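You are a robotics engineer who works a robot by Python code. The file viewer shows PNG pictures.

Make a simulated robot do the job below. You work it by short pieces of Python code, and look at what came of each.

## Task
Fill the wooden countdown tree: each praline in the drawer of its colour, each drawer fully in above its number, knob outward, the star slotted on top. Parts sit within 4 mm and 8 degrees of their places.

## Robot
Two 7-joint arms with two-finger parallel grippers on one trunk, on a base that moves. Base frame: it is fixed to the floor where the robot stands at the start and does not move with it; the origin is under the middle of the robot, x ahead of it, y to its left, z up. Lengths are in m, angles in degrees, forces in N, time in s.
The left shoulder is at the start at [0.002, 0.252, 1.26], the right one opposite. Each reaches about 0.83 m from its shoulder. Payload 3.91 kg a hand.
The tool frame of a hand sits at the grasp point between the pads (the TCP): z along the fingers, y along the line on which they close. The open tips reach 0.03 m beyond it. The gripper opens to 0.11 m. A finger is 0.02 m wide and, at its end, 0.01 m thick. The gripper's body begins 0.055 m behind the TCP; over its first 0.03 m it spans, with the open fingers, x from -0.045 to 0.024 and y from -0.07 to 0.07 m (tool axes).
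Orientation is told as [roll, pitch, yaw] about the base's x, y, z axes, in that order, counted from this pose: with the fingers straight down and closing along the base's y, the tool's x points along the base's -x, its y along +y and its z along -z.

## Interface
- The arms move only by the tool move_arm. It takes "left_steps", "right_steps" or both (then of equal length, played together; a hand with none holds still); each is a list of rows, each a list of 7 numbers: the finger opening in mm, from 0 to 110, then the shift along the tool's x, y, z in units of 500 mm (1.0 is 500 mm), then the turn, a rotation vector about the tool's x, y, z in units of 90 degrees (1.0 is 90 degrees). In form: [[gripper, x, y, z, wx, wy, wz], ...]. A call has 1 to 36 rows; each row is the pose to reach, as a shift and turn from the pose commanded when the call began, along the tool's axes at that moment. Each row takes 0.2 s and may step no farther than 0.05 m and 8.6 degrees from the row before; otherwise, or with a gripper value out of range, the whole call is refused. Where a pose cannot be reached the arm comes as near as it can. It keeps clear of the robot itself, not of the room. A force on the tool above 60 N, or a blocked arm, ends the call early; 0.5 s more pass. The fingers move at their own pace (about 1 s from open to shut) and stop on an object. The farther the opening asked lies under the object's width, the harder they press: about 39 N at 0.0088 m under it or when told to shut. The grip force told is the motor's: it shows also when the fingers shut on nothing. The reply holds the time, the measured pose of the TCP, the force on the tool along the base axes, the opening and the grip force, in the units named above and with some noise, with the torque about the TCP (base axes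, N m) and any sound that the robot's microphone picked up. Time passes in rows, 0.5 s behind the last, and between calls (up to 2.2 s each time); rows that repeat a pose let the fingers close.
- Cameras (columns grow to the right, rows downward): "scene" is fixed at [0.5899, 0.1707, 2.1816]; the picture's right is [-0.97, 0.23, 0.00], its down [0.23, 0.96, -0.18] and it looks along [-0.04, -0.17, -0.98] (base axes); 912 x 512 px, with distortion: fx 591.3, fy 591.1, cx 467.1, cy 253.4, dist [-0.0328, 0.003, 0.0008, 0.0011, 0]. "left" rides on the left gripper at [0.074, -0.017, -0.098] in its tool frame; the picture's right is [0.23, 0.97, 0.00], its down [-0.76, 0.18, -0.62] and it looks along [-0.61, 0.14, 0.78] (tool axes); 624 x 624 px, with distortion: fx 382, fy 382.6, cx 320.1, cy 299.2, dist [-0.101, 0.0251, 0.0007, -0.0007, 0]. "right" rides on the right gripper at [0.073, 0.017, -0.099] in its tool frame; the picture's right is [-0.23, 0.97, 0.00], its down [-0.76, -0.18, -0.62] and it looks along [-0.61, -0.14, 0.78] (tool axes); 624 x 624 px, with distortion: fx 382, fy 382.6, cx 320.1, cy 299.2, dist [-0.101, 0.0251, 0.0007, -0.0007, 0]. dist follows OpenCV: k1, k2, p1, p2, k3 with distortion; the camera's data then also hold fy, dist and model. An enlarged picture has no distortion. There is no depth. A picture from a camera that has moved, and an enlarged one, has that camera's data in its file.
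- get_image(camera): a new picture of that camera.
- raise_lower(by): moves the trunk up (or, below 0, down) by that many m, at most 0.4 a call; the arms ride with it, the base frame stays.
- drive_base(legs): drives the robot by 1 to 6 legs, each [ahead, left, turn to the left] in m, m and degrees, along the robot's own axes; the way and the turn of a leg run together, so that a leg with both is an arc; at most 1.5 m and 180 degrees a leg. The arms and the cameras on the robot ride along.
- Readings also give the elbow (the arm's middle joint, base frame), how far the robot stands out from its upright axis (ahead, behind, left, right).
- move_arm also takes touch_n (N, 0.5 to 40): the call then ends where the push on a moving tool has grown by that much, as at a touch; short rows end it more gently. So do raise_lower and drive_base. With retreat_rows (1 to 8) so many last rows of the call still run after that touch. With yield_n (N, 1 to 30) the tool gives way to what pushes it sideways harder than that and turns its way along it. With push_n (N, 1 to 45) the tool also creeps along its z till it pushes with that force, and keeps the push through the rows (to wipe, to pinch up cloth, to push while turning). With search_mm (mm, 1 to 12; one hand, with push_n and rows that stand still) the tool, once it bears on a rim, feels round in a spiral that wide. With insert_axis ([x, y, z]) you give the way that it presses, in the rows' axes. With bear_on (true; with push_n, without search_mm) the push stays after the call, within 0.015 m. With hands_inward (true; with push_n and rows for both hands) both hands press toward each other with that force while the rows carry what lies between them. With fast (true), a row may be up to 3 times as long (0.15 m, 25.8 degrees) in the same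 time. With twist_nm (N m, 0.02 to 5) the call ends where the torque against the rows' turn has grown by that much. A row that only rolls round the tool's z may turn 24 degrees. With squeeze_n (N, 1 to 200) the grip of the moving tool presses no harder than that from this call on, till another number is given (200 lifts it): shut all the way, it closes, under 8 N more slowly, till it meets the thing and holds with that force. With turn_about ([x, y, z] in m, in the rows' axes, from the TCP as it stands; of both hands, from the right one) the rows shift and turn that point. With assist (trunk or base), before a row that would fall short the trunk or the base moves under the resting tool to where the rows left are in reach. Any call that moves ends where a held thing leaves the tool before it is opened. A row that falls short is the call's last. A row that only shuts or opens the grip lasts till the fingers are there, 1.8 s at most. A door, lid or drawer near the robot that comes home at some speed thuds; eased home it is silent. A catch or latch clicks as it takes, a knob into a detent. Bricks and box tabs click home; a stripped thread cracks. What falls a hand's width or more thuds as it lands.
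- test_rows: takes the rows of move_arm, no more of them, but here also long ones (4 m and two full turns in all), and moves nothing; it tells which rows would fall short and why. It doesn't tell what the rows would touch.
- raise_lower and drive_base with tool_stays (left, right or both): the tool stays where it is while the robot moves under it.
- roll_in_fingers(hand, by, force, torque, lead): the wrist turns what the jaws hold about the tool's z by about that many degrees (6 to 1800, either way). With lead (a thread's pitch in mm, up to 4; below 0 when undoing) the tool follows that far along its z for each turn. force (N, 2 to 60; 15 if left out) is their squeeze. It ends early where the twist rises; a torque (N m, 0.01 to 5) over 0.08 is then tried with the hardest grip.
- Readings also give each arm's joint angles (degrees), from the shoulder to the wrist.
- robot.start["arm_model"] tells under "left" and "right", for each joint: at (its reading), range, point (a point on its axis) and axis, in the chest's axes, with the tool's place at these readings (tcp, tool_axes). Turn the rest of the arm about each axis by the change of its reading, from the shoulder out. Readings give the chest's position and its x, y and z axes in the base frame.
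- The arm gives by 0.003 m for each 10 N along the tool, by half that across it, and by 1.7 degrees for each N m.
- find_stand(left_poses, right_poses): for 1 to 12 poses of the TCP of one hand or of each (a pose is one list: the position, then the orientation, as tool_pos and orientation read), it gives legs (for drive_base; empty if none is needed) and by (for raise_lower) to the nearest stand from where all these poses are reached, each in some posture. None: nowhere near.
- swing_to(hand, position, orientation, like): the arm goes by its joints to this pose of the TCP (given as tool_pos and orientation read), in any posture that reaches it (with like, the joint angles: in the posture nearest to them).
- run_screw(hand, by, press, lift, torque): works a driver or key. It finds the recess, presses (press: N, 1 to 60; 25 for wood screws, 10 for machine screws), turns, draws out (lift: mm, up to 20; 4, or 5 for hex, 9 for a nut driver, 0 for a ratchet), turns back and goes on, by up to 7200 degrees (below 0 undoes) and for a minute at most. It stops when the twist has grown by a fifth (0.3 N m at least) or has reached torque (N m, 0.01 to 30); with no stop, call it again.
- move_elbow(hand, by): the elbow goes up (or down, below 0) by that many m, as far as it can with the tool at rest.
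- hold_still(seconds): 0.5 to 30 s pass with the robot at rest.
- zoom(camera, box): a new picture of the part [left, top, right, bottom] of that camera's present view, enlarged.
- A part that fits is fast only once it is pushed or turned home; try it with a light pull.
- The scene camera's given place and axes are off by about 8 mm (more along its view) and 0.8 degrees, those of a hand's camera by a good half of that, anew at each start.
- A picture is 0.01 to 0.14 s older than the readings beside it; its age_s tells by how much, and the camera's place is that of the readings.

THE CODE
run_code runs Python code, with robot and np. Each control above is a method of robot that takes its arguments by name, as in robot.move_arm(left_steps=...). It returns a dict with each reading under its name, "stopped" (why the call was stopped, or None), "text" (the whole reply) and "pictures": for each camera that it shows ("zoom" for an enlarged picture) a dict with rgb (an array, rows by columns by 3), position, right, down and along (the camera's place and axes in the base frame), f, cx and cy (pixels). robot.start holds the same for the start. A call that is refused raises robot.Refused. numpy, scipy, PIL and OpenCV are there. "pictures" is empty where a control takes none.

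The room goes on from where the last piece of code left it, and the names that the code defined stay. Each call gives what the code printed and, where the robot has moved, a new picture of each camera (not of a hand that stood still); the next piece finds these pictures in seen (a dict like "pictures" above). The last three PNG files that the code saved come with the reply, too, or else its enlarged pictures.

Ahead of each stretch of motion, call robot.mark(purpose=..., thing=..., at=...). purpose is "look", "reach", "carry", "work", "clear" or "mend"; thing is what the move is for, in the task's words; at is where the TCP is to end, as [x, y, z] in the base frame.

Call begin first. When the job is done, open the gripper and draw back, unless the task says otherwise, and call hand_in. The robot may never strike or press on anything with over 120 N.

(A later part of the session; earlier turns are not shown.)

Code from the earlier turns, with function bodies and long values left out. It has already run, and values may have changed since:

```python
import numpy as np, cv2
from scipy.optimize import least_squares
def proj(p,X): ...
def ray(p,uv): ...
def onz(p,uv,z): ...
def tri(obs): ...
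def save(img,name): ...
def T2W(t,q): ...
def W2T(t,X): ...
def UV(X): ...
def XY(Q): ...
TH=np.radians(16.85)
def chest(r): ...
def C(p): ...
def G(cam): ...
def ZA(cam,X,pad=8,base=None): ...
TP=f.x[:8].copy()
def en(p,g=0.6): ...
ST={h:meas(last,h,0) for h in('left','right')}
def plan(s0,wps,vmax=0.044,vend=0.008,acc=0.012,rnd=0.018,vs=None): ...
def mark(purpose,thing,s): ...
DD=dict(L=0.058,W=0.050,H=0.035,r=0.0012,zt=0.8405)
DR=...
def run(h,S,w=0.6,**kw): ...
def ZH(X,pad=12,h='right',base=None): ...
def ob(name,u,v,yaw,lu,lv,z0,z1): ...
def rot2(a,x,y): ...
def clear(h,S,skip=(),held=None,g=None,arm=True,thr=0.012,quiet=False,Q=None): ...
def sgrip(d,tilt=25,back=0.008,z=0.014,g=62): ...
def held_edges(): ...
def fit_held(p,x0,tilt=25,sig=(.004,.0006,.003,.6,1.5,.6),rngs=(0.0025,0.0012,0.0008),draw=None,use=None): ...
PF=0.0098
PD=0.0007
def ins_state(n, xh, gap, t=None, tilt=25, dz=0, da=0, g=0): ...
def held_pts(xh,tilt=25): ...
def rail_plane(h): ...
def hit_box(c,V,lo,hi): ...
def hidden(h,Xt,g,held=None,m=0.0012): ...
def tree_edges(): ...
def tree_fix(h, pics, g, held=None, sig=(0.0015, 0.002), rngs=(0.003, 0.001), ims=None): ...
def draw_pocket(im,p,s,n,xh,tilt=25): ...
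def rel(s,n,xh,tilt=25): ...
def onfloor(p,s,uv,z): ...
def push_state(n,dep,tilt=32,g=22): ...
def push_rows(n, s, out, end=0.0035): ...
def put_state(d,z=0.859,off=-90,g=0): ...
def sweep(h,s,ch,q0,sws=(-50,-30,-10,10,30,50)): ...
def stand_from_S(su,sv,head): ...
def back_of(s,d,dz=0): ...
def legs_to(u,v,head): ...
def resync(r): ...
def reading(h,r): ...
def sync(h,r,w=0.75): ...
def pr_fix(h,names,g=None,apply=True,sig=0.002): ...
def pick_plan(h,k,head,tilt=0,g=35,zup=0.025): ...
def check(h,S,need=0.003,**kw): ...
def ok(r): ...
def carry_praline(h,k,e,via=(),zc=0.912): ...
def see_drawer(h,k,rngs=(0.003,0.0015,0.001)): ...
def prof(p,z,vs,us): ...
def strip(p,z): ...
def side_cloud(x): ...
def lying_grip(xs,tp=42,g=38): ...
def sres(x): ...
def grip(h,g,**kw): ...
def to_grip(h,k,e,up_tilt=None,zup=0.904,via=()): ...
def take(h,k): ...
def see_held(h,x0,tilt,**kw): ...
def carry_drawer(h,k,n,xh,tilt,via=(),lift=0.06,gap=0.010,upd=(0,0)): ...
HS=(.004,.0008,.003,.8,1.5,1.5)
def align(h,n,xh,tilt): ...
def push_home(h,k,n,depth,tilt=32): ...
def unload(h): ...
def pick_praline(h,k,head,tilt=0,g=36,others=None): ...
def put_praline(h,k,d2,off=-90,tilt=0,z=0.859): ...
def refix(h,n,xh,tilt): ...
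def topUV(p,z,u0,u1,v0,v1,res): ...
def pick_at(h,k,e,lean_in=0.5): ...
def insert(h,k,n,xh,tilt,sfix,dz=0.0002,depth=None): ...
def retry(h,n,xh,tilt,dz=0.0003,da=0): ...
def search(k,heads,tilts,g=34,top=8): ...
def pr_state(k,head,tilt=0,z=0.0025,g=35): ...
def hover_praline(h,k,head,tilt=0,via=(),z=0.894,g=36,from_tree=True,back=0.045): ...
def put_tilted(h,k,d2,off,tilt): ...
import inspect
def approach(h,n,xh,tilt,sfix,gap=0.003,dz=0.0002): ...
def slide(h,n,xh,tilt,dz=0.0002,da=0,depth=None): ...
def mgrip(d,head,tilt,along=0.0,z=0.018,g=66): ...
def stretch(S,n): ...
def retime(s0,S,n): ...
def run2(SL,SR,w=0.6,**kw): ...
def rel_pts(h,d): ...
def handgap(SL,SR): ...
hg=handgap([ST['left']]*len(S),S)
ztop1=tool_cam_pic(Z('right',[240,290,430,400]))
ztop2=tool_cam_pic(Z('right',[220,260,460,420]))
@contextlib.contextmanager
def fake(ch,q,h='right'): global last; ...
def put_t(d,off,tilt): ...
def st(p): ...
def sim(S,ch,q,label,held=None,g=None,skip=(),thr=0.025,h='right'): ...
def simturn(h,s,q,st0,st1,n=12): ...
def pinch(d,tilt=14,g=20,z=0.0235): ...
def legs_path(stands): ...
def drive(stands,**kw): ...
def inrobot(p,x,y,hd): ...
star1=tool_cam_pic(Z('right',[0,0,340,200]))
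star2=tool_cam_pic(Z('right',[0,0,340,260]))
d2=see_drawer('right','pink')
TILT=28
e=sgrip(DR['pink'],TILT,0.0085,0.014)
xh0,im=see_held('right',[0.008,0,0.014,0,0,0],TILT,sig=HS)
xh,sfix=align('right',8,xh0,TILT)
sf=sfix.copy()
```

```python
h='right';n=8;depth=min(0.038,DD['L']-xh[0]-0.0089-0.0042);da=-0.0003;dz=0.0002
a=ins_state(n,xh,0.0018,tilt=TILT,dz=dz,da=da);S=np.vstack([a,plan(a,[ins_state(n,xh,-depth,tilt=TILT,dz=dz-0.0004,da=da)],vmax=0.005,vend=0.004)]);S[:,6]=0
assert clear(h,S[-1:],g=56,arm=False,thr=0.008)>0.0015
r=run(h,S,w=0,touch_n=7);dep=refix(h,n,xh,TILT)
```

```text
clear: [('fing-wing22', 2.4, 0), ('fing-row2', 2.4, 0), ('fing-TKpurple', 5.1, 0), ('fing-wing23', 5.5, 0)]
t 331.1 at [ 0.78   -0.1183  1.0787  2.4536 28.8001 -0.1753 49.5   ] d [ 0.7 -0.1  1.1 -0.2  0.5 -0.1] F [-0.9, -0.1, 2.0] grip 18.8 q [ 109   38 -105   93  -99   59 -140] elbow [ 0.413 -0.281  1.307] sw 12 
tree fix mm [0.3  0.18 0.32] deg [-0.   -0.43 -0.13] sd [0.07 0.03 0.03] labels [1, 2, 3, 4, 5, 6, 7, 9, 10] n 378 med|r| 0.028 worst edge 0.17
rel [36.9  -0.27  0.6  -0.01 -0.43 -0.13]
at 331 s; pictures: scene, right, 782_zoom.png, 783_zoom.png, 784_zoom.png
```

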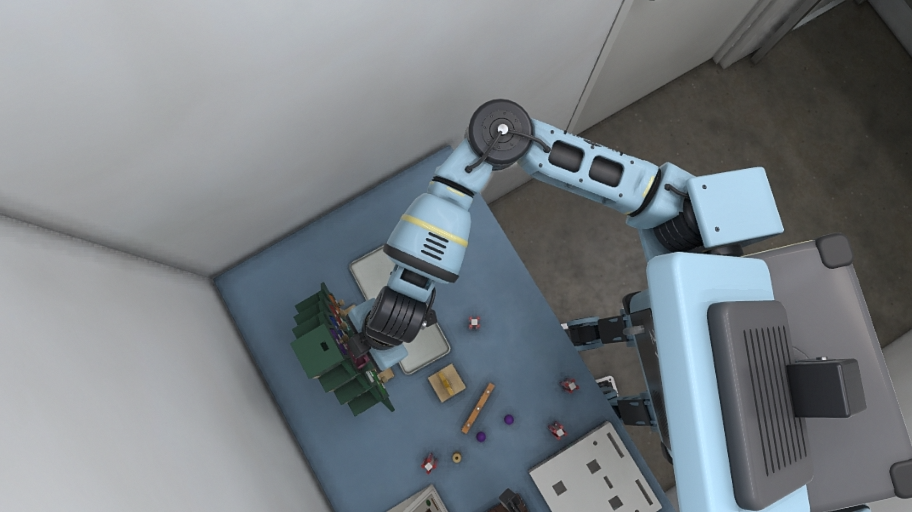

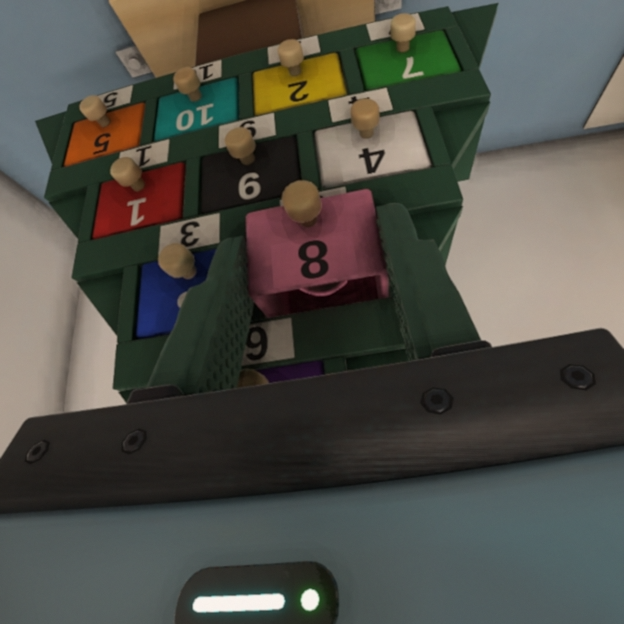

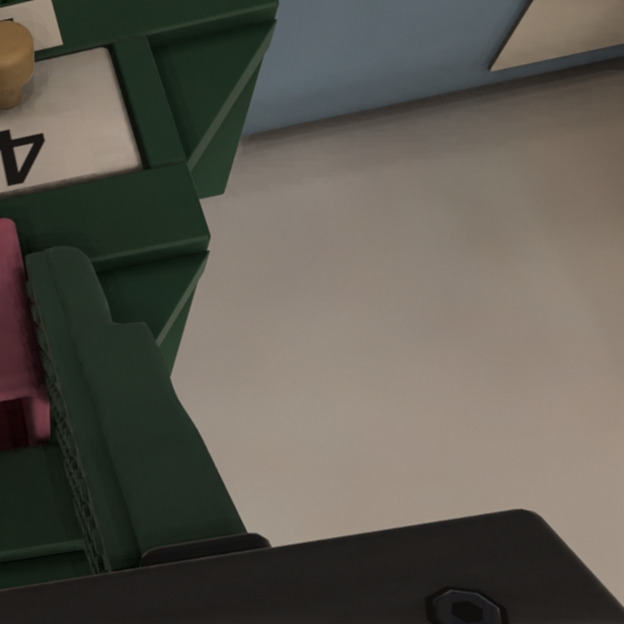

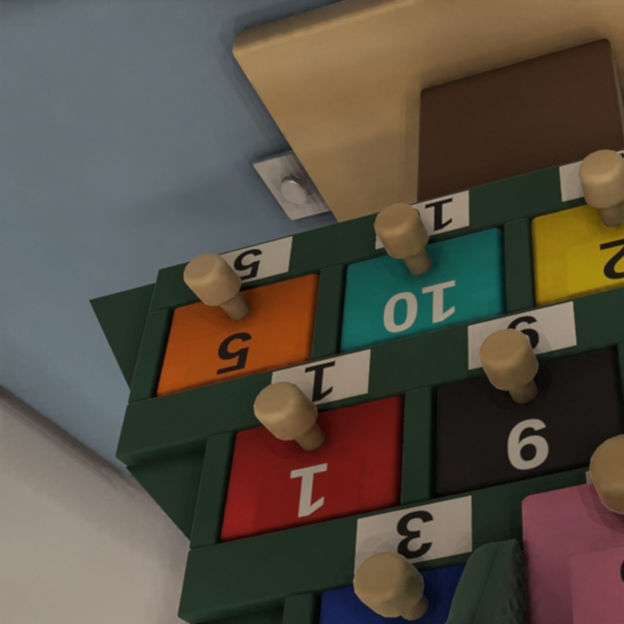

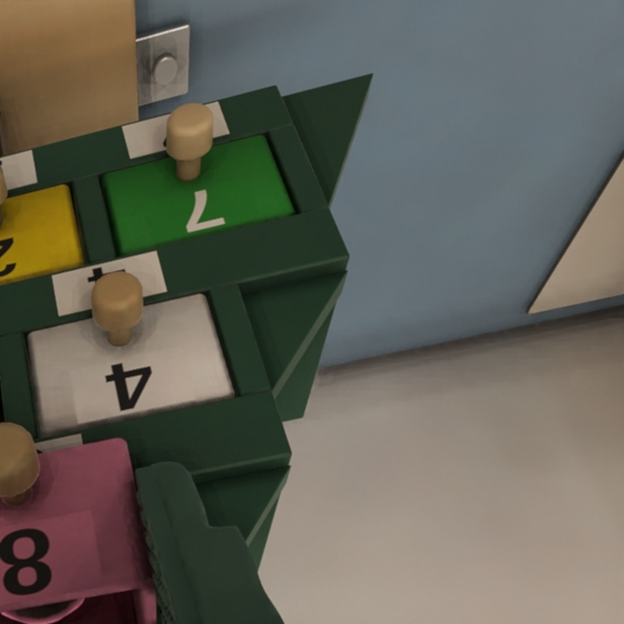

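```python
assert dep>0.032
push_home('right','pink',8,dep,tilt=34)
```

```text
t 332.8 at [ 0.7594 -0.1166  1.0741  1.15   33.5    -0.     56.4   ] d [ 1.   1.4 -1.4  0.2 -0.5 -0. ] F [0.6, 0.1, 0.6] grip 0.0 q [ 110   42 -107  102 -108   56 -130] elbow [ 0.389 -0.296  1.306] sw 13 
tree fix mm [-1.26  0.81  0.45] deg [-0.1   0.27  0.07] sd [0.07 0.03 0.03] labels [1, 2, 3, 4, 5, 6, 7, 8, 9, 10] n 411 med|r| 0.032 worst edge 0.12
t 336.8 stopped in row 10 (right hand): the force on the tool changed by as much as was asked; the commanded pose now lies on the row's line, as far along as the tool got F [-2.8, -0.1, -0.1] corner depth -0.2
at 337 s; pictures: scene, right, a.png
```

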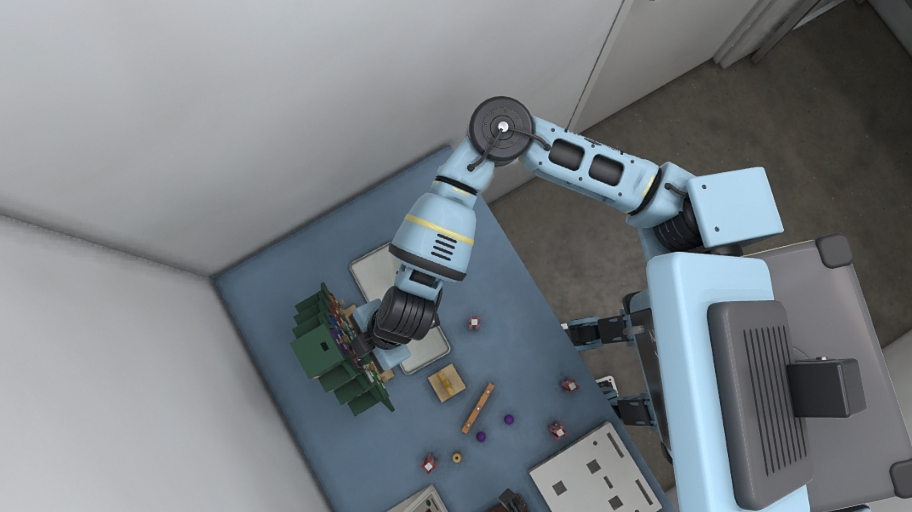

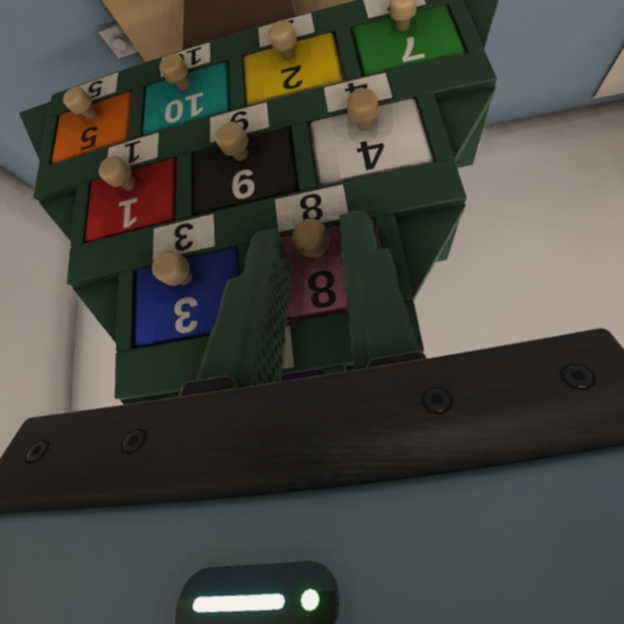

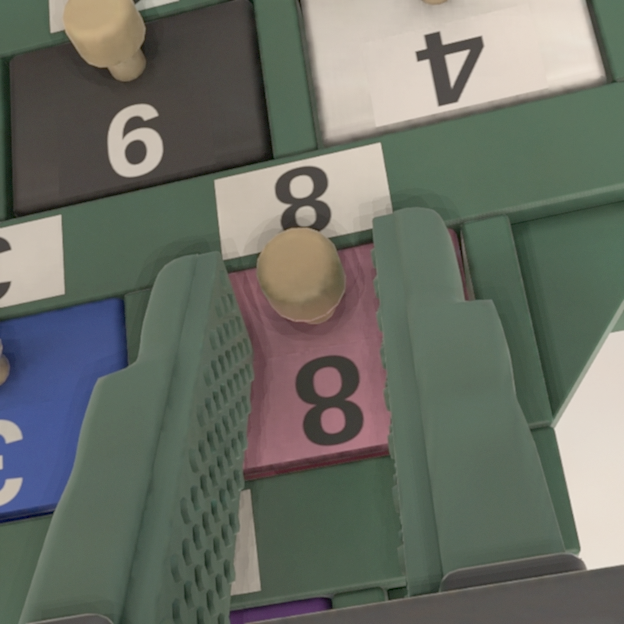

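```python
s1,s2=C(star1),C(star2)
V={'top':((304,283),(220,510)),'armR':((466,341),(465,500)),'inR1':((374,257),(335,420)),'inL1':((266,152),(175,303)),'legR':((430,187),(418,289)),'inR2':((409,228),(388,357)),'jR':((390,152),(362,255)),'jL':((309,57),(254,146)),'inL2':((254,54),(162,155)),'top_b':((263,320),(167,547)),'armR_b':((435,366),(421,524)),'inL1_b':((231,197),(125,350))}
for k,(a,b) in V.items():
    X,e=tri([(s1,a),(s2,b)]);print(k,UV(X).round(4),e)
base=G('scene');zS=ZA('scene',XY(np.array([[0.65,-0.02,0.87],[0.71,0.04,0.93]])),2,base);zT=ZA('scene',XY(np.array([[0.79,-0.18,1.178],[0.865,-0.11,1.178]])),2,base)
save(np.vstack([en(zS),en(zT)]),'a.png');save(np.hstack([en(ztop1),en(ztop2)]),'b.png');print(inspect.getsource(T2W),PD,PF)
```

```text
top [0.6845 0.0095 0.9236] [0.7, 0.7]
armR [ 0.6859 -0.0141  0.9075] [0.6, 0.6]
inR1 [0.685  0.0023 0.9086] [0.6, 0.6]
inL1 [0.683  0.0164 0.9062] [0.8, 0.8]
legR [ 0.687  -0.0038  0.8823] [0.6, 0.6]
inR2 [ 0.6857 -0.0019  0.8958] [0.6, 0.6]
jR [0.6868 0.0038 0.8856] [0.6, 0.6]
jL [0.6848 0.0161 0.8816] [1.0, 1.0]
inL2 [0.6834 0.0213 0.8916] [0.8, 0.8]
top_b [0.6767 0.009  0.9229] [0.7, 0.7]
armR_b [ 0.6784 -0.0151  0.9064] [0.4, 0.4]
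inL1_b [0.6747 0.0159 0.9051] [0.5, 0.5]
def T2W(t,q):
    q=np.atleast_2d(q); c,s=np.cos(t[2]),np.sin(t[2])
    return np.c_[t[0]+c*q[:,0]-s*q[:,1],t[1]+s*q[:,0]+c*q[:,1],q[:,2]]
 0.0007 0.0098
at 337 s; pictures: a.png, b.png
```

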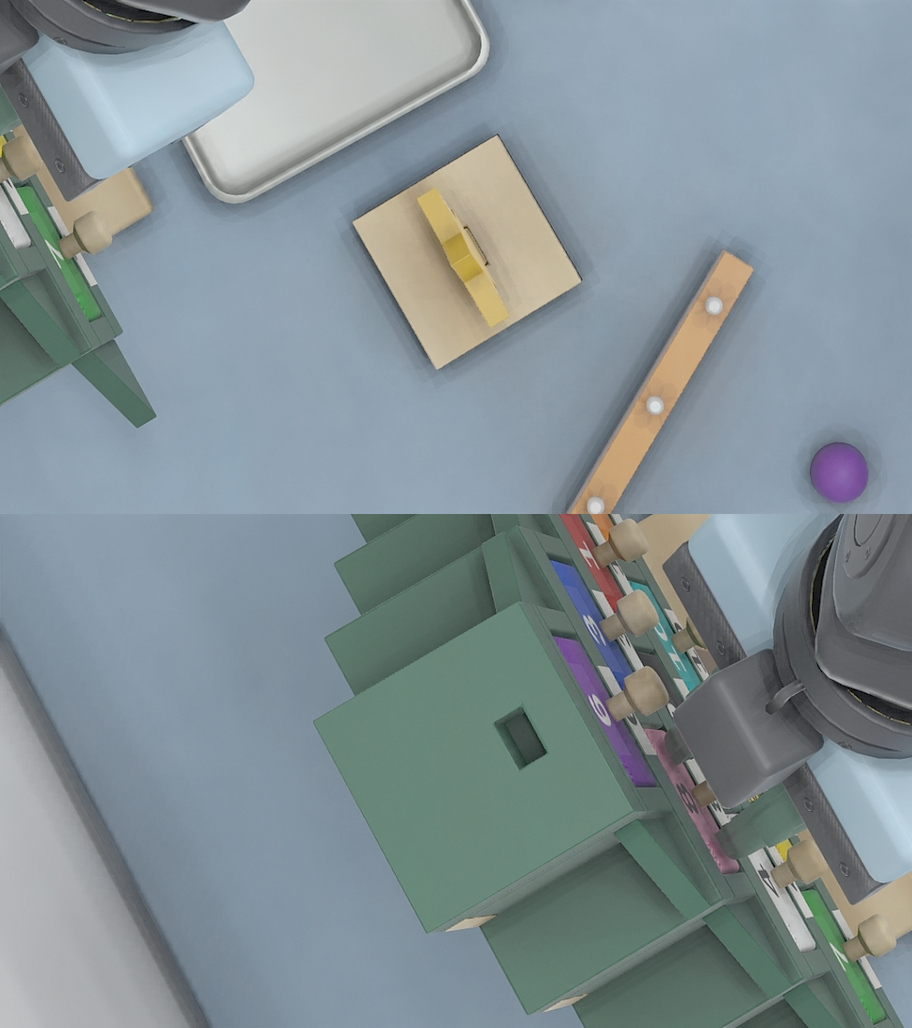

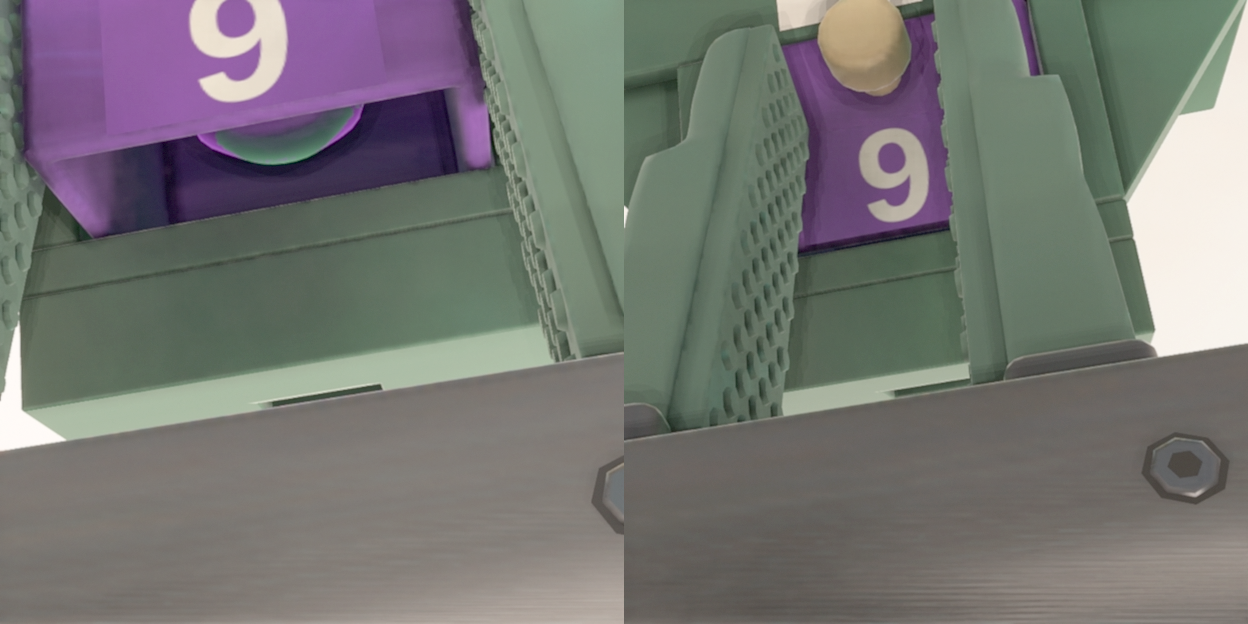

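```python
def onplane(p,uv,X0,n):
    c,v=ray(p,uv);return c+v*((X0-c)@n)/(v@n)
nT=np.array([np.cos(TP[2]),np.sin(TP[2]),0]);F0=T2W(TP,[PD,0,1.1])[0];t1=C(ztop1);t2=C(ztop2)
for q in((23,408),(280,365),(538,323),(22,297),(505,210),(90,238),(480,169)):print(q,W2T(TP,onplane(t1,q,F0,nT))[0].round(4))
print('t2',W2T(TP,onplane(t2,(1154-624,331),F0,nT))[0].round(4))
zt=W2T(TP,onplane(t1,(280,365),F0,nT))[0][2]
print('slot front',[W2T(TP,onz(t1,q,zt))[0].round(4) for q in((252,403),(381,384))])
def topT(p,z,d0,d1,a0,a1,res):
    A,D=np.meshgrid(np.arange(a1,a0,-res),np.arange(d1,d0,-res))
    uv=proj(C(p),T2W(TP,np.c_[D.ravel(),A.ravel(),np.full(A.size,z)])).astype(np.float32).reshape(A.shape+(2,))
    im=cv2.remap(en(p),uv[...,0],uv[...,1],cv2.INTER_CUBIC)
    for d in np.arange(np.ceil(d0*100)/100,d1,0.01):
        r_=int(round((d1-d)/res));cv2.line(im,(0,r_),(12,r_),(255,255,0),1);cv2.putText(im,'%.2f'%d,(14,r_+4),0,0.4,(255,255,0),1)
    for a in np.arange(np.ceil(a0*100)/100,a1,0.01):
        c_=int(round((a1-a)/res));cv2.line(im,(c_,0),(c_,12),(255,255,0),1);cv2.putText(im,'%.2f'%a,(c_-18,24),0,0.4,(255,255,0),1)
    return im
save(topT(zT,zt,-0.01,0.08,-0.045,0.045,0.0001),'a.png');save(topUV(C(zS),0.868,0.64,0.72,-0.03,0.05,0.0001),'b.png')
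```

```text
(23, 408) [ 0.0007 -0.0333  1.1768]
(280, 365) [ 0.0007 -0.0026  1.1768]
(538, 323) [0.0007 0.0266 1.1769]
(22, 297) [ 0.0007 -0.0331  1.1631]
(505, 210) [0.0007 0.0257 1.1629]
(90, 238) [ 0.0007 -0.0241  1.157 ]
(480, 169) [0.0007 0.0239 1.1572]
t2 [0.0007 0.0334 1.1769]
slot front [array([ 0.0144, -0.0086,  1.1768]), array([0.0153, 0.0075, 1.1768])]
at 337 s; pictures: a.png, b.png
```

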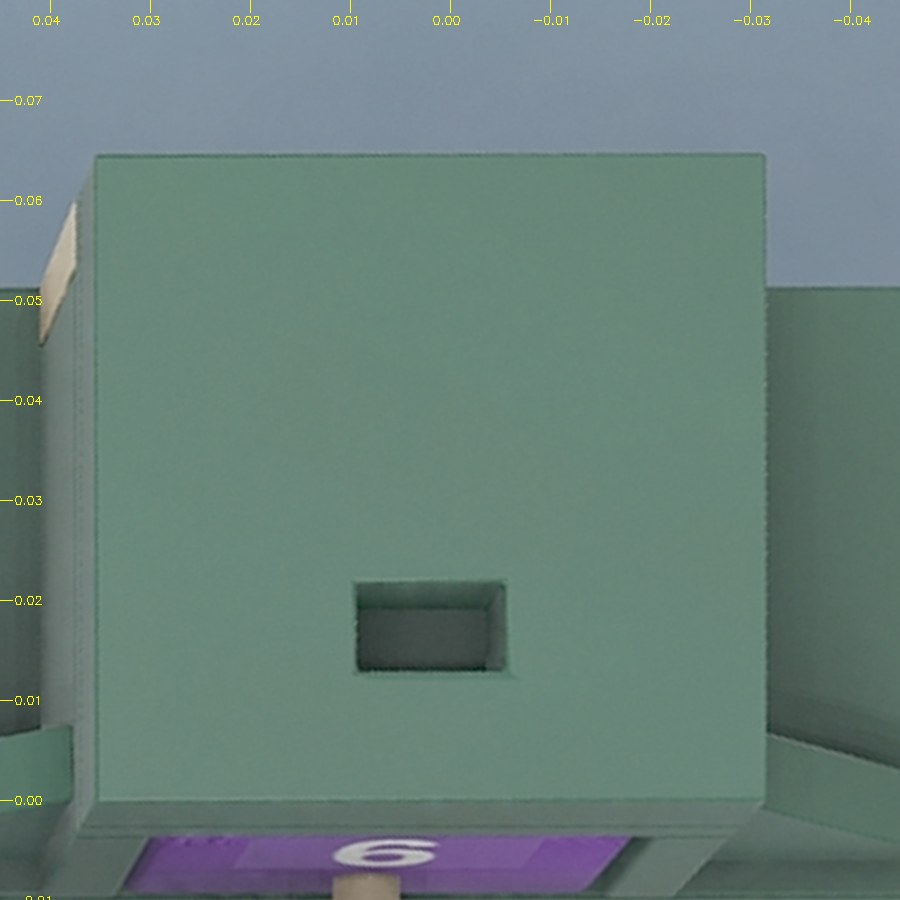

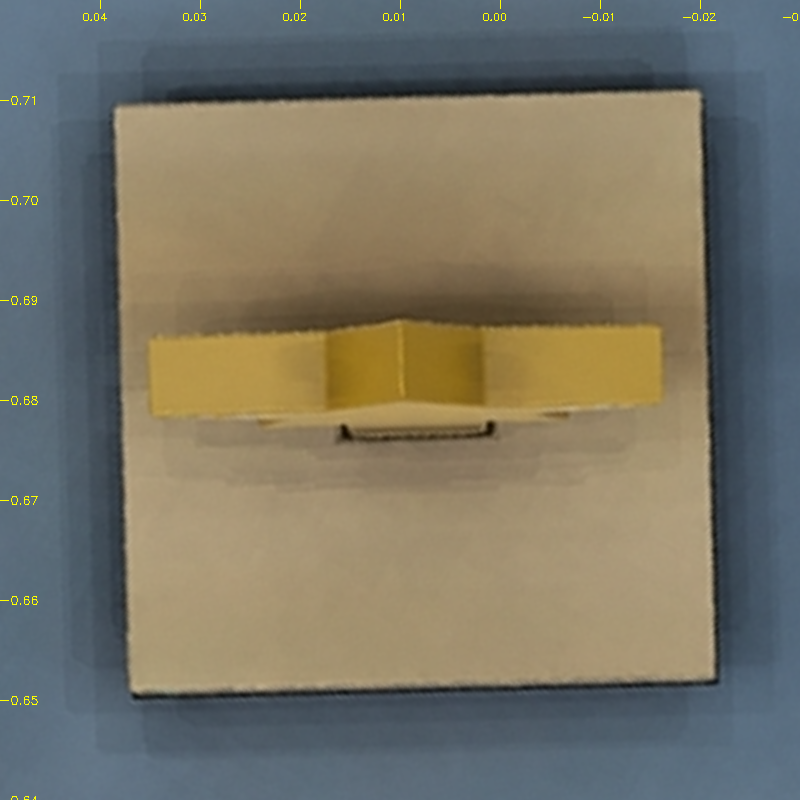

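```python
nS=XY([np.cos(np.radians(1.3)),np.sin(np.radians(1.3)),0]);S0f=XY([0.6848,0.009,0.9])
for i,p in enumerate((s1,s2)):
    print('cam',UV(p['position']).round(4))
    for k,v in V.items():
        X0=S0f-(0.0079*nS if k.endswith('_b') else 0);print('  ',k,UV(onplane(p,v[i],X0,nS)).round(4))
for k,q in(('legL',(175,37)),('pegL',(281,78)),('pegR',(374,182))):print(k,UV(onplane(s2,q,S0f,nS)).round(4))
for k,q in(('pegL',(325,12)),('pegR',(396,103))):print(k,UV(onplane(s1,q,S0f,nS)).round(4))
```

```text
cam [0.7266 0.0301 0.9907]
   top [0.6848 0.0104 0.9245]
   armR [ 0.6853 -0.0138  0.9073]
   inR1 [0.6849 0.003  0.909 ]
   inL1 [0.6846 0.0177 0.9095]
   legR [ 0.6851 -0.0046  0.8781]
   inR2 [ 0.685  -0.0016  0.895 ]
   jR [0.6849 0.0033 0.8815]
   jL [0.6846 0.0171 0.8815]
   inL2 [0.6845 0.0223 0.8941]
   top_b [0.6769 0.0099 0.9235]
   armR_b [ 0.6775 -0.0154  0.9053]
   inL1_b [0.6767 0.017  0.9084]
cam [0.7233 0.0254 0.955 ]
   top [0.6848 0.0088 0.9237]
   armR [ 0.6854 -0.0155  0.9063]
   inR1 [0.685  0.0016 0.9082]
   inL1 [0.6846 0.0159 0.9081]
   legR [ 0.6851 -0.0062  0.8776]
   inR2 [ 0.6851 -0.0031  0.8942]
   jR [0.685  0.002  0.8816]
   jL [0.6847 0.0151 0.8812]
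   inL2 [0.6845 0.0206 0.8936]
   top_b [0.6769 0.0084 0.923 ]
   armR_b [ 0.6775 -0.0165  0.9051]
   inL1_b [0.6767 0.0157 0.9071]
legL [0.6845 0.0238 0.8768]
pegL [0.6847 0.0152 0.8651]
pegR [0.685  0.0022 0.8654]
pegL [0.6846 0.0172 0.865 ]
pegR [0.6849 0.0037 0.8655]
at 337 s; pictures: none, as the robot has not moved
```

```python
STAR=np.array([0.6808,0.0088,0.8981]);SY=1.3;ZTOP=1.1768;SLOT=UV(T2W(TP,[0.01815,0,ZTOP])[0]);TY=np.degrees(TP[2]-TH);print(SLOT,TY)
ob('stand',0.6805,0.0088,1.3,0.059,0.059,0.848,0.8655);ob('star',0.6808,0.0088,1.3,0.008,0.050,0.865,0.909);ob('startip',0.6808,0.0088,1.3,0.008,0.014,0.865,0.924)
def star_state(c,yaw,tilt,deep=0.010,g=0):
    hd=yaw-90;p=np.r_[c[:2]+rot2(hd,deep*np.sin(np.radians(tilt)),0),c[2]-deep*np.cos(np.radians(tilt))];return np.r_[p,hd,tilt,0,g]
ch=chest(last)
for tl in(20,26,32,38):
    q=np.array(last['right_joint angles']);s=ST['right'].copy();g_=star_state(STAR,SY,tl,g=26);a=g_.copy();a[2]+=0.05
    print('TILT',tl);q=sim(plan(s,[back_of(s,0.05),np.array([0.68,-0.04,1.02,-55,30,0,26]),a,g_]),ch,q,'pick',skip=('star',),thr=0.02)
    f=star_state(SLOT+[0,0,0.033],TY,tl);hv=f.copy();hv[2]+=0.026;m=hv.copy();m[0]-=0.07;m[2]+=0.005;m[1]+=0.03
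    S=np.vstack([plan(g_,[a,m,hv]),plan(hv,[f],vmax=0.007)]);q=sim(S,ch,q,'place',skip=('star',),thr=0.02,g=8)
```

```text
[ 0.8103 -0.1468  1.1768] 0.9350416389979439
TILT 20
pick: rows 16 pred q [  88.   10. -106.   83. -108.   89.  -31.] elbow [ 0.503 -0.152  1.195] min v,z -0.306 1.195 err 0.0
clear: [('fing-TKpink', 3.5, 0), ('fing-wing22', 17.3, 0), ('fing-row2', 17.3, 0), ('fing-wing21', 17.9, 0), ('fing-stand', 19.8, 15), ('fing-wing23', 19.9, 0)]
    max step [ 3.  4.  1.  7.  4.  6. 13.] range [  88.   10. -108.   83. -118.   56. -131.] [ 111.   45. -104.  113. -106.   94.  -31.] sw 7
place: rows 17 pred q [113.   4. -96.  34. -97. 104. -82.] elbow [ 0.51  -0.116  1.345] min v,z -0.197 1.204 err 0.0
clear: []
    max step [ 3.  5.  2. 14.  3.  2.  9.] range [  90.    1. -105.   27. -107.   90.  -86.] [117.  19. -92.  88. -92. 111. -31.] sw 9
TILT 26
pick: rows 16 pred q [  88.    7. -108.   81. -110.   93.  -29.] elbow [ 0.51  -0.134  1.195] min v,z -0.306 1.195 err 0.0
clear: [('fing-TKpink', 3.5, 0), ('fing-wing22', 17.1, 0), ('fing-row2', 17.1, 0), ('fing-wing21', 17.7, 0), ('fing-stand', 19.2, 15), ('fing-wing23', 19.8, 0)]
    max step [ 3.  4.  1.  7.  4.  5. 12.] range [  88.    7. -108.   81. -118.   56. -131.] [ 111.   45. -105.  113. -107.   97.  -29.] sw 9
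place: rows 17 pred q [ 113.    4.  -98.   37. -101.  104.  -80.] elbow [ 0.51  -0.113  1.346] min v,z -0.185 1.204 err 0.0
clear: [('fing-row3', 19.9, 16)]
    max step [ 4.  5.  2. 13.  2.  3.  8.] range [  90.    1. -107.   32. -109.   94.  -83.] [118.  17. -95.  87. -95. 112. -29.] sw 12
TILT 32
pick: rows 16 pred q [  88.    3. -110.   79. -111.   96.  -28.] elbow [ 0.515 -0.115  1.193] min v,z -0.306 1.193 err 0.0
clear: [('fing-TKpink', 3.5, 0), ('fing-row2', 17.1, 0), ('fing-wing22', 17.1, 0), ('fing-wing21', 17.7, 0), ('fing-stand', 18.8, 15), ('fing-wing23', 19.7, 0)]
    max step [ 3.  4.  1.  7.  4.  5. 12.] range [  88.    3. -110.   79. -118.   56. -131.] [ 111.   45. -107.  113. -107.  100.  -28.] sw 11
place: rows 17 pred q [ 114.    3. -101.   39. -104.  105.  -78.] elbow [ 0.512 -0.109  1.345] min v,z -0.174 1.203 err 0.0
clear: [('fing-row3', 19.5, 16)]
    max step [ 4.  5.  2. 13.  3.  3.  8.] range [  90.    1. -109.   35. -110.   98.  -81.] [119.  15. -97.  86. -98. 113. -28.] sw 14
TILT 38
pick: rows 16 pred q [  88.   -0. -112.   76. -113.  100.  -27.] elbow [ 0.519 -0.095  1.19 ] min v,z -0.306 1.19 err 0.0
clear: [('fing-TKpink', 3.5, 0), ('fing-wing22', 17.2, 0), ('fing-row2', 17.2, 0), ('fing-wing21', 17.8, 0), ('fing-stand', 18.6, 15), ('fing-wing23', 19.9, 0)]
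    max step [ 3.  5.  2.  7.  4.  5. 13.] range [  88.   -0. -112.   76. -118.   56. -131.] [ 111.   45. -107.  113. -107.  103.  -27.] sw 12
place: rows 17 pred q [ 114.    2. -103.   41. -107.  106.  -76.] elbow [ 0.513 -0.103  1.344] min v,z -0.162 1.199 err 0.0
clear: [('fing-row3', 19.2, 16)]
    max step [ 4.  4.  2. 12.  3.  3.  8.] range [  89.    0. -111.   38. -112.  101.  -79.] [ 119.   13. -100.   84. -101.  115.  -27.] sw 17
at 337 s; pictures: none, as the robot has not moved
```

```python
unload('right');TL=26;gS=star_state(STAR,SY,TL,g=26);a=gS.copy();a[2]=0.938;a[1]+=0.012;s=ST['right'].copy()
S=plan(s,[back_of(s,0.05),np.array([0.685,-0.03,1.01,-58,29,0,26]),a],rnd=0.02,vend=0.008);S[:,6]=26
hg=handgap([ST['left']]*len(S),S);print(hg);assert hg.min()>35
check('right',S,0.003);mark('reach','star',gS);r=run('right',S);ok(r)
def star_outline(R=0.0256,r=0.0124,w=0.0066,L=0.047):
    P=[(R*np.sin(np.radians(36*i)) if i%2==0 else r*np.sin(np.radians(36*i)),(R if i%2==0 else r)*np.cos(np.radians(36*i))) for i in range(10)]
    t=(P[4][0]-w)/(P[4][0]-P[5][0]);zj=P[4][1]+t*(P[5][1]-P[4][1])
    return np.array(P[:5]+[(w,zj),(w,-L),(-w,-L),(-w,zj)]+P[6:])
def star_edges(c,yaw,L=0.033,th=0.0079):
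    O=star_outline(L=L);E=[]
    W=[XY(np.c_[c[:2]+np.array([rot2(yaw,d,a) for a in O[:,0]]),c[2]+O[:,1]]) for d in(-th/2,th/2)]
    for i in range(len(O)):
        j=(i+1)%len(O);E+=[(W[0][i],W[0][j]),(W[1][i],W[1][j]),(W[0][i],W[1][i])]
    return E
def draw_edges(im,p,E,col=(255,0,0)):
    for a_,b_ in E:
        uv=proj(C(p),np.linspace(a_,b_,6));cv2.polylines(im,[np.round(uv*16).astype(np.int32)],False,col,1,cv2.LINE_AA,4)
def rect_edges(c,yaw,lu,lv,z):
    Q=[XY(np.r_[c[:2]+rot2(yaw,sa*lu/2,sb*lv/2),z]) for sa,sb in((1,1),(1,-1),(-1,-1),(-1,1))];return [(Q[i],Q[(i+1)%4]) for i in range(4)]
pS=ZH(XY(np.array([[0.645,0.04,0.865],[0.715,0.04,0.865],[0.68,-0.02,0.925],[0.68,0.01,0.925]])),10);im=en(pS).copy()
draw_edges(im,pS,star_edges(STAR,SY));draw_edges(im,pS,rect_edges(STAR,SY,0.0587,0.0587,0.8653),(0,255,0));save(cv2.resize(im,None,fx=1.5,fy=1.5),'a.png')
```

```text
[260. 258. 238. 216. 194. 170. 143. 119.  99.  83.  76.  60.  45.  36.  31.]
Traceback (most recent call last):
  File "code180", line 3, in <module>
    hg=handgap([ST['left']]*len(S),S);print(hg);assert hg.min()>35
                                                       ^^^^^^^^^^^
AssertionError
at 337 s; pictures: none, as the robot has not moved
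```

```python
a=gS.copy();a[2]=0.934;a[1]-=0.002
S=plan(s,[back_of(s,0.05),np.array([0.685,-0.05,1.0,-62,28,0,26]),a],rnd=0.02,vend=0.008);S[:,6]=26
hg=handgap([ST['left']]*len(S),S);print(hg);assert hg.min()>38
check('right',S,0.003);mark('reach','star',gS);r=run('right',S);ok(r)
def star_outline(R=0.0256,r=0.0124,w=0.0066,L=0.047):
    P=[(R*np.sin(np.radians(36*i)) if i%2==0 else r*np.sin(np.radians(36*i)),(R if i%2==0 else r)*np.cos(np.radians(36*i))) for i in range(10)]
    t=(P[4][0]-w)/(P[4][0]-P[5][0]);zj=P[4][1]+t*(P[5][1]-P[4][1])
    return np.array(P[:5]+[(w,zj),(w,-L),(-w,-L),(-w,zj)]+P[6:])
def star_edges(c,yaw,L=0.033,th=0.0079):
    O=star_outline(L=L);E=[]
    W=[XY(np.c_[c[:2]+np.array([rot2(yaw,d,a) for a in O[:,0]]),c[2]+O[:,1]]) for d in(-th/2,th/2)]
    for i in range(len(O)):
        j=(i+1)%len(O);E+=[(W[0][i],W[0][j]),(W[1][i],W[1][j]),(W[0][i],W[1][i])]
    return E
def draw_edges(im,p,E,col=(255,0,0)):
    for a_,b_ in E:
        uv=proj(C(p),np.linspace(a_,b_,6));cv2.polylines(im,[np.round(uv*16).astype(np.int32)],False,col,1,cv2.LINE_AA,4)
def rect_edges(c,yaw,lu,lv,z):
    Q=[XY(np.r_[c[:2]+rot2(yaw,sa*lu/2,sb*lv/2),z]) for sa,sb in((1,1),(1,-1),(-1,-1),(-1,1))];return [(Q[i],Q[(i+1)%4]) for i in range(4)]
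pS=ZH(XY(np.array([[0.645,0.04,0.865],[0.715,0.04,0.865],[0.68,-0.02,0.925],[0.68,0.01,0.925]])),10);im=en(pS).copy()
draw_edges(im,pS,star_edges(STAR,SY));draw_edges(im,pS,rect_edges(STAR,SY,0.0587,0.0587,0.8653),(0,255,0));save(cv2.resize(np.hstack([en(pS),im]),None,fx=1.4,fy=1.4),'a.png')
```

```text
[260. 258. 241. 222. 204. 181. 158. 137. 120. 107.  98.  78.  60.  48.  42.]
rows 15 pred q [  92.    9. -105.   85. -107.   96.  -29.] elbow [ 0.51  -0.144  1.221] min v,z -0.305 1.221 err 0.0
clear: [('fing-TKpink', 5.5, 0), ('fing-startip', 10.6, 14)]
t 340.2 at [  0.6843   0.0027   0.9359 -88.95    25.7     -0.      26.3   ] d [ 3.4  0.3  1.9 -0.2 -0.3 -0. ] F [0.4, -1.2, -0.7] grip 0.1 q [  92    9 -105   85 -107   96  -30] elbow [ 0.51  -0.144  1.22 ] sw 8
at 340 s; pictures: scene, right, a.png
```

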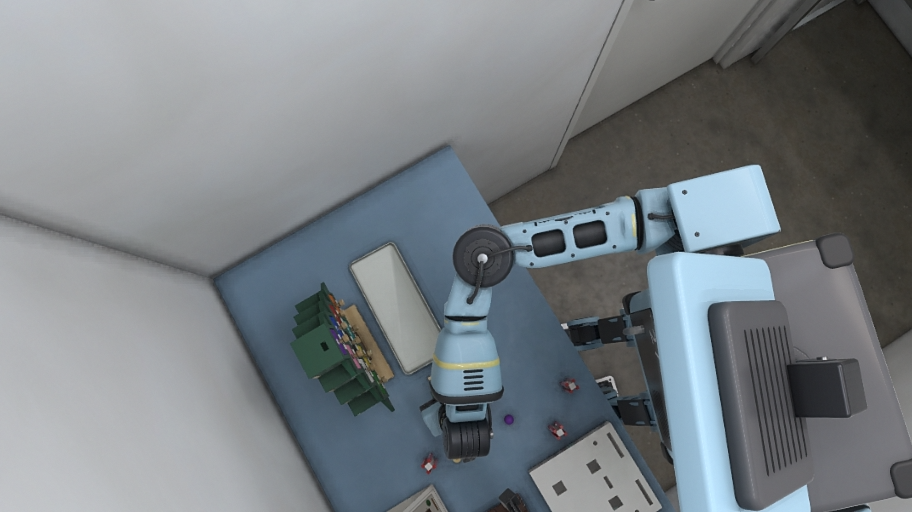

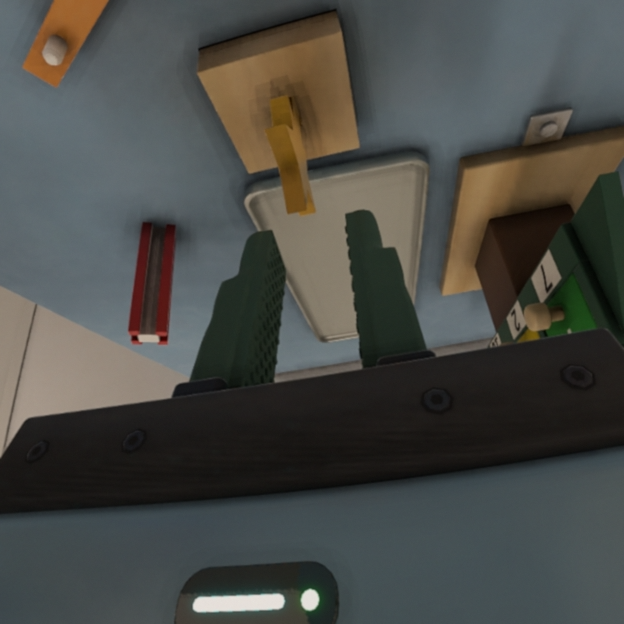

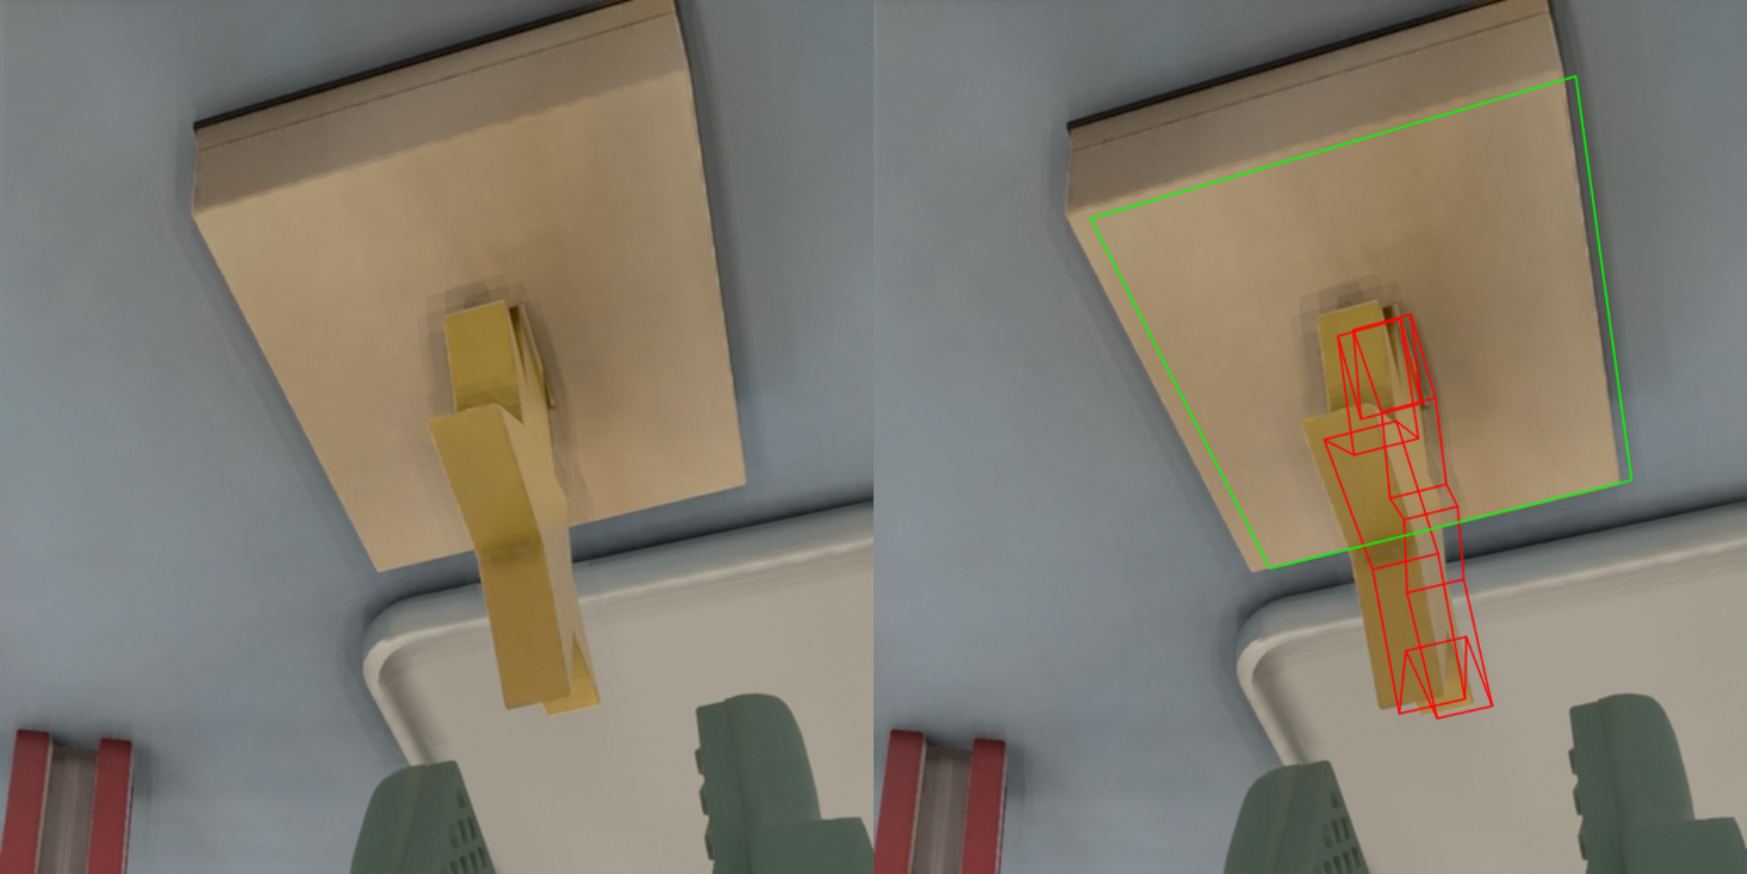

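```python
f=1/1.4
OBS=[]
def add(i,name,sg,face,uv):OBS.append((i,name,sg,face,np.array(uv,float)))
for i in(0,1):
    for k,(nm,sg,fc) in {'top':('top',0,1),'armR':('arm',-1,1),'inR1':('in1',-1,1),'inL1':('in1',1,1),'legR':('leg',-1,1),'inR2':('in2',-1,1),'jR':('j',-1,1),'jL':('j',1,1),'inL2':('in2',1,1),'top_b':('top',0,-1),'armR_b':('arm',-1,-1),'inL1_b':('in1',1,-1)}.items():add(i,nm,sg,fc,V[k][i])
add(1,'leg',1,1,(175,37))
for nm,sg,a_,b_ in(('arm',1,(430,420),(497,403)),('leg',1,(447,314),(504,300)),('top',0,(508,709),(570,695)),('arm',-1,(547,716),(600,703)),('in1',1,(480,557),(541,541))):
    add(2,nm,sg,-1,np.array(a_)*f);add(2,nm,sg,1,np.array(b_)*f)
STC=[((-1,1),(194,215)),((1,1),(689,69)),((1,-1),(745,484)),((-1,-1),(379,572))]
cams=[s1,s2,C(pS)];names=['top','arm','in1','leg','in2','j']
x0=np.r_[0,0.0256, 0.0243,0.0079, 0.0072,0.010, 0.015,-0.0207, 0.0118,-0.0039, 0.0066,-0.0167, 0.0079,SY,0, -0.0328,0,0, np.zeros(9)]
def spt(x,nm,sg,fc):
    a,z=x[2*names.index(nm):2*names.index(nm)+2];a=a*sg;c,s_=np.cos(x[14]),np.sin(x[14]);a,z=c*a+s_*z,-s_*a+c*z
    return XY(np.r_[STAR[:2]+rot2(x[13],fc*x[12]/2,a),STAR[2]+z])
def res(x):
    out=[];cs=[dict(c,position=np.array(c['position'])+XY(x[18+3*i:21+3*i])) for i,c in enumerate(cams)]
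    for i,nm,sg,fc,uv in OBS:out+=list((proj(cs[i],spt(x,nm,sg,fc))[0]-uv)/1.5)
    for (sa,sb),uv in STC:out+=list((proj(cs[2],XY(np.r_[STAR[:2]+x[16:18]+rot2(SY,sa*0.02935,sb*0.02935),STAR[2]+x[15]]))[0]-np.array(uv)*f)/1.0)
    return np.r_[out,x[0]/1e-5,(x[1]-0.0256)/1e-5,(x[2]-0.02485)/0.0002,x[16:18]/0.0004,x[18:]/0.002,(x[13]-SY)/0.5]
g=least_squares(res,x0,x_scale=np.r_[[1e-3]*13,1,0.01,[1e-3]*12],loss='soft_l1');x=g.x;SX=x.copy()
print({n:(x[2*i:2*i+2]*1000).round(2) for i,n in enumerate(names)},'th',x[12].round(4),'yaw',x[13].round(2),'rot',np.degrees(x[14]).round(2),'stand',(x[15:18]*1000).round(2),'cams',(x[18:].reshape(3,3)*1000).round(2),'rms',np.sqrt(np.mean(g.fun**2)).round(2))
```

```text
{'top': array([ 0. , 25.6]), 'arm': array([24.91,  7.47]), 'in1': array([7.39, 9.73]), 'leg': array([ 15.42, -22.05]), 'in2': array([12.2 , -4.87]), 'j': array([  6.83, -17.61])} th 0.0071 yaw 0.87 rot 0.2 stand [-30.92   0.13  -0.  ] cams [[ 0.15 -1.17 -0.04]
 [ 0.42  0.52  0.71]
 [ 1.73 -2.55 -0.96]] rms 0.82
at 340 s; pictures: none, as the robot has not moved
```

```python
ST['right'][:3]+=SX[24:27];STAR[2]=0.8975;SY=1.1
gS=star_state(STAR,SY,TL,deep=0.011,g=26);a=gS.copy();a[2]+=0.02;a[1]+=0.002
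S=plan(ST['right'],[a,gS],rnd=0.005,vmax=0.014,vend=0.005);S[:,6]=26;check('right',S,0.004);r=run('right',S,w=0.15);ok(r)
def star_outline(R=0.0262,r=0.01277,w=0.00683,L=0.047):
    P=[(R*np.sin(np.radians(36*i)) if i%2==0 else r*np.sin(np.radians(36*i)),(R if i%2==0 else r)*np.cos(np.radians(36*i))) for i in range(10)]
    t=(P[4][0]-w)/(P[4][0]-P[5][0]);zj=P[4][1]+t*(P[5][1]-P[4][1])
    return np.array(P[:5]+[(w,zj),(w,-L),(-w,-L),(-w,zj)]+P[6:])
pS2=ZH(XY(np.array([[0.648,0.04,0.865],[0.713,0.04,0.865],[0.68,0.04,0.85],[0.68,0.01,0.925]])),10);im=en(pS2).copy()
draw_edges(im,pS2,star_edges(STAR,SY,L=0.0303,th=0.0075));draw_edges(im,pS2,rect_edges(STAR,SY,0.0587,0.0587,0.8672),(0,255,0));save(cv2.resize(np.hstack([en(pS2),im]),None,fx=1.4,fy=1.4),'a.png')
```

```text
rows 4 pred q [  88.    7. -107.   81. -110.   93.  -29.] elbow [ 0.509 -0.134  1.192] min v,z -0.141 1.192 err 0.0
clear: [('fing-startip', 7.1, 0), ('fing-star', 8.7, 1)]
t 341.4 at [  0.6789   0.0074   0.8916 -88.7633  25.7001   0.1802  26.3   ] d [-2.   3.4  4.   0.1 -0.3  0.2] F [-0.3, -0.5, -0.4] grip 0.1 q [  88    7 -107   82 -110   93  -29] elbow [ 0.508 -0.133  1.193] sw 8
at 341 s; pictures: scene, right, a.png
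```

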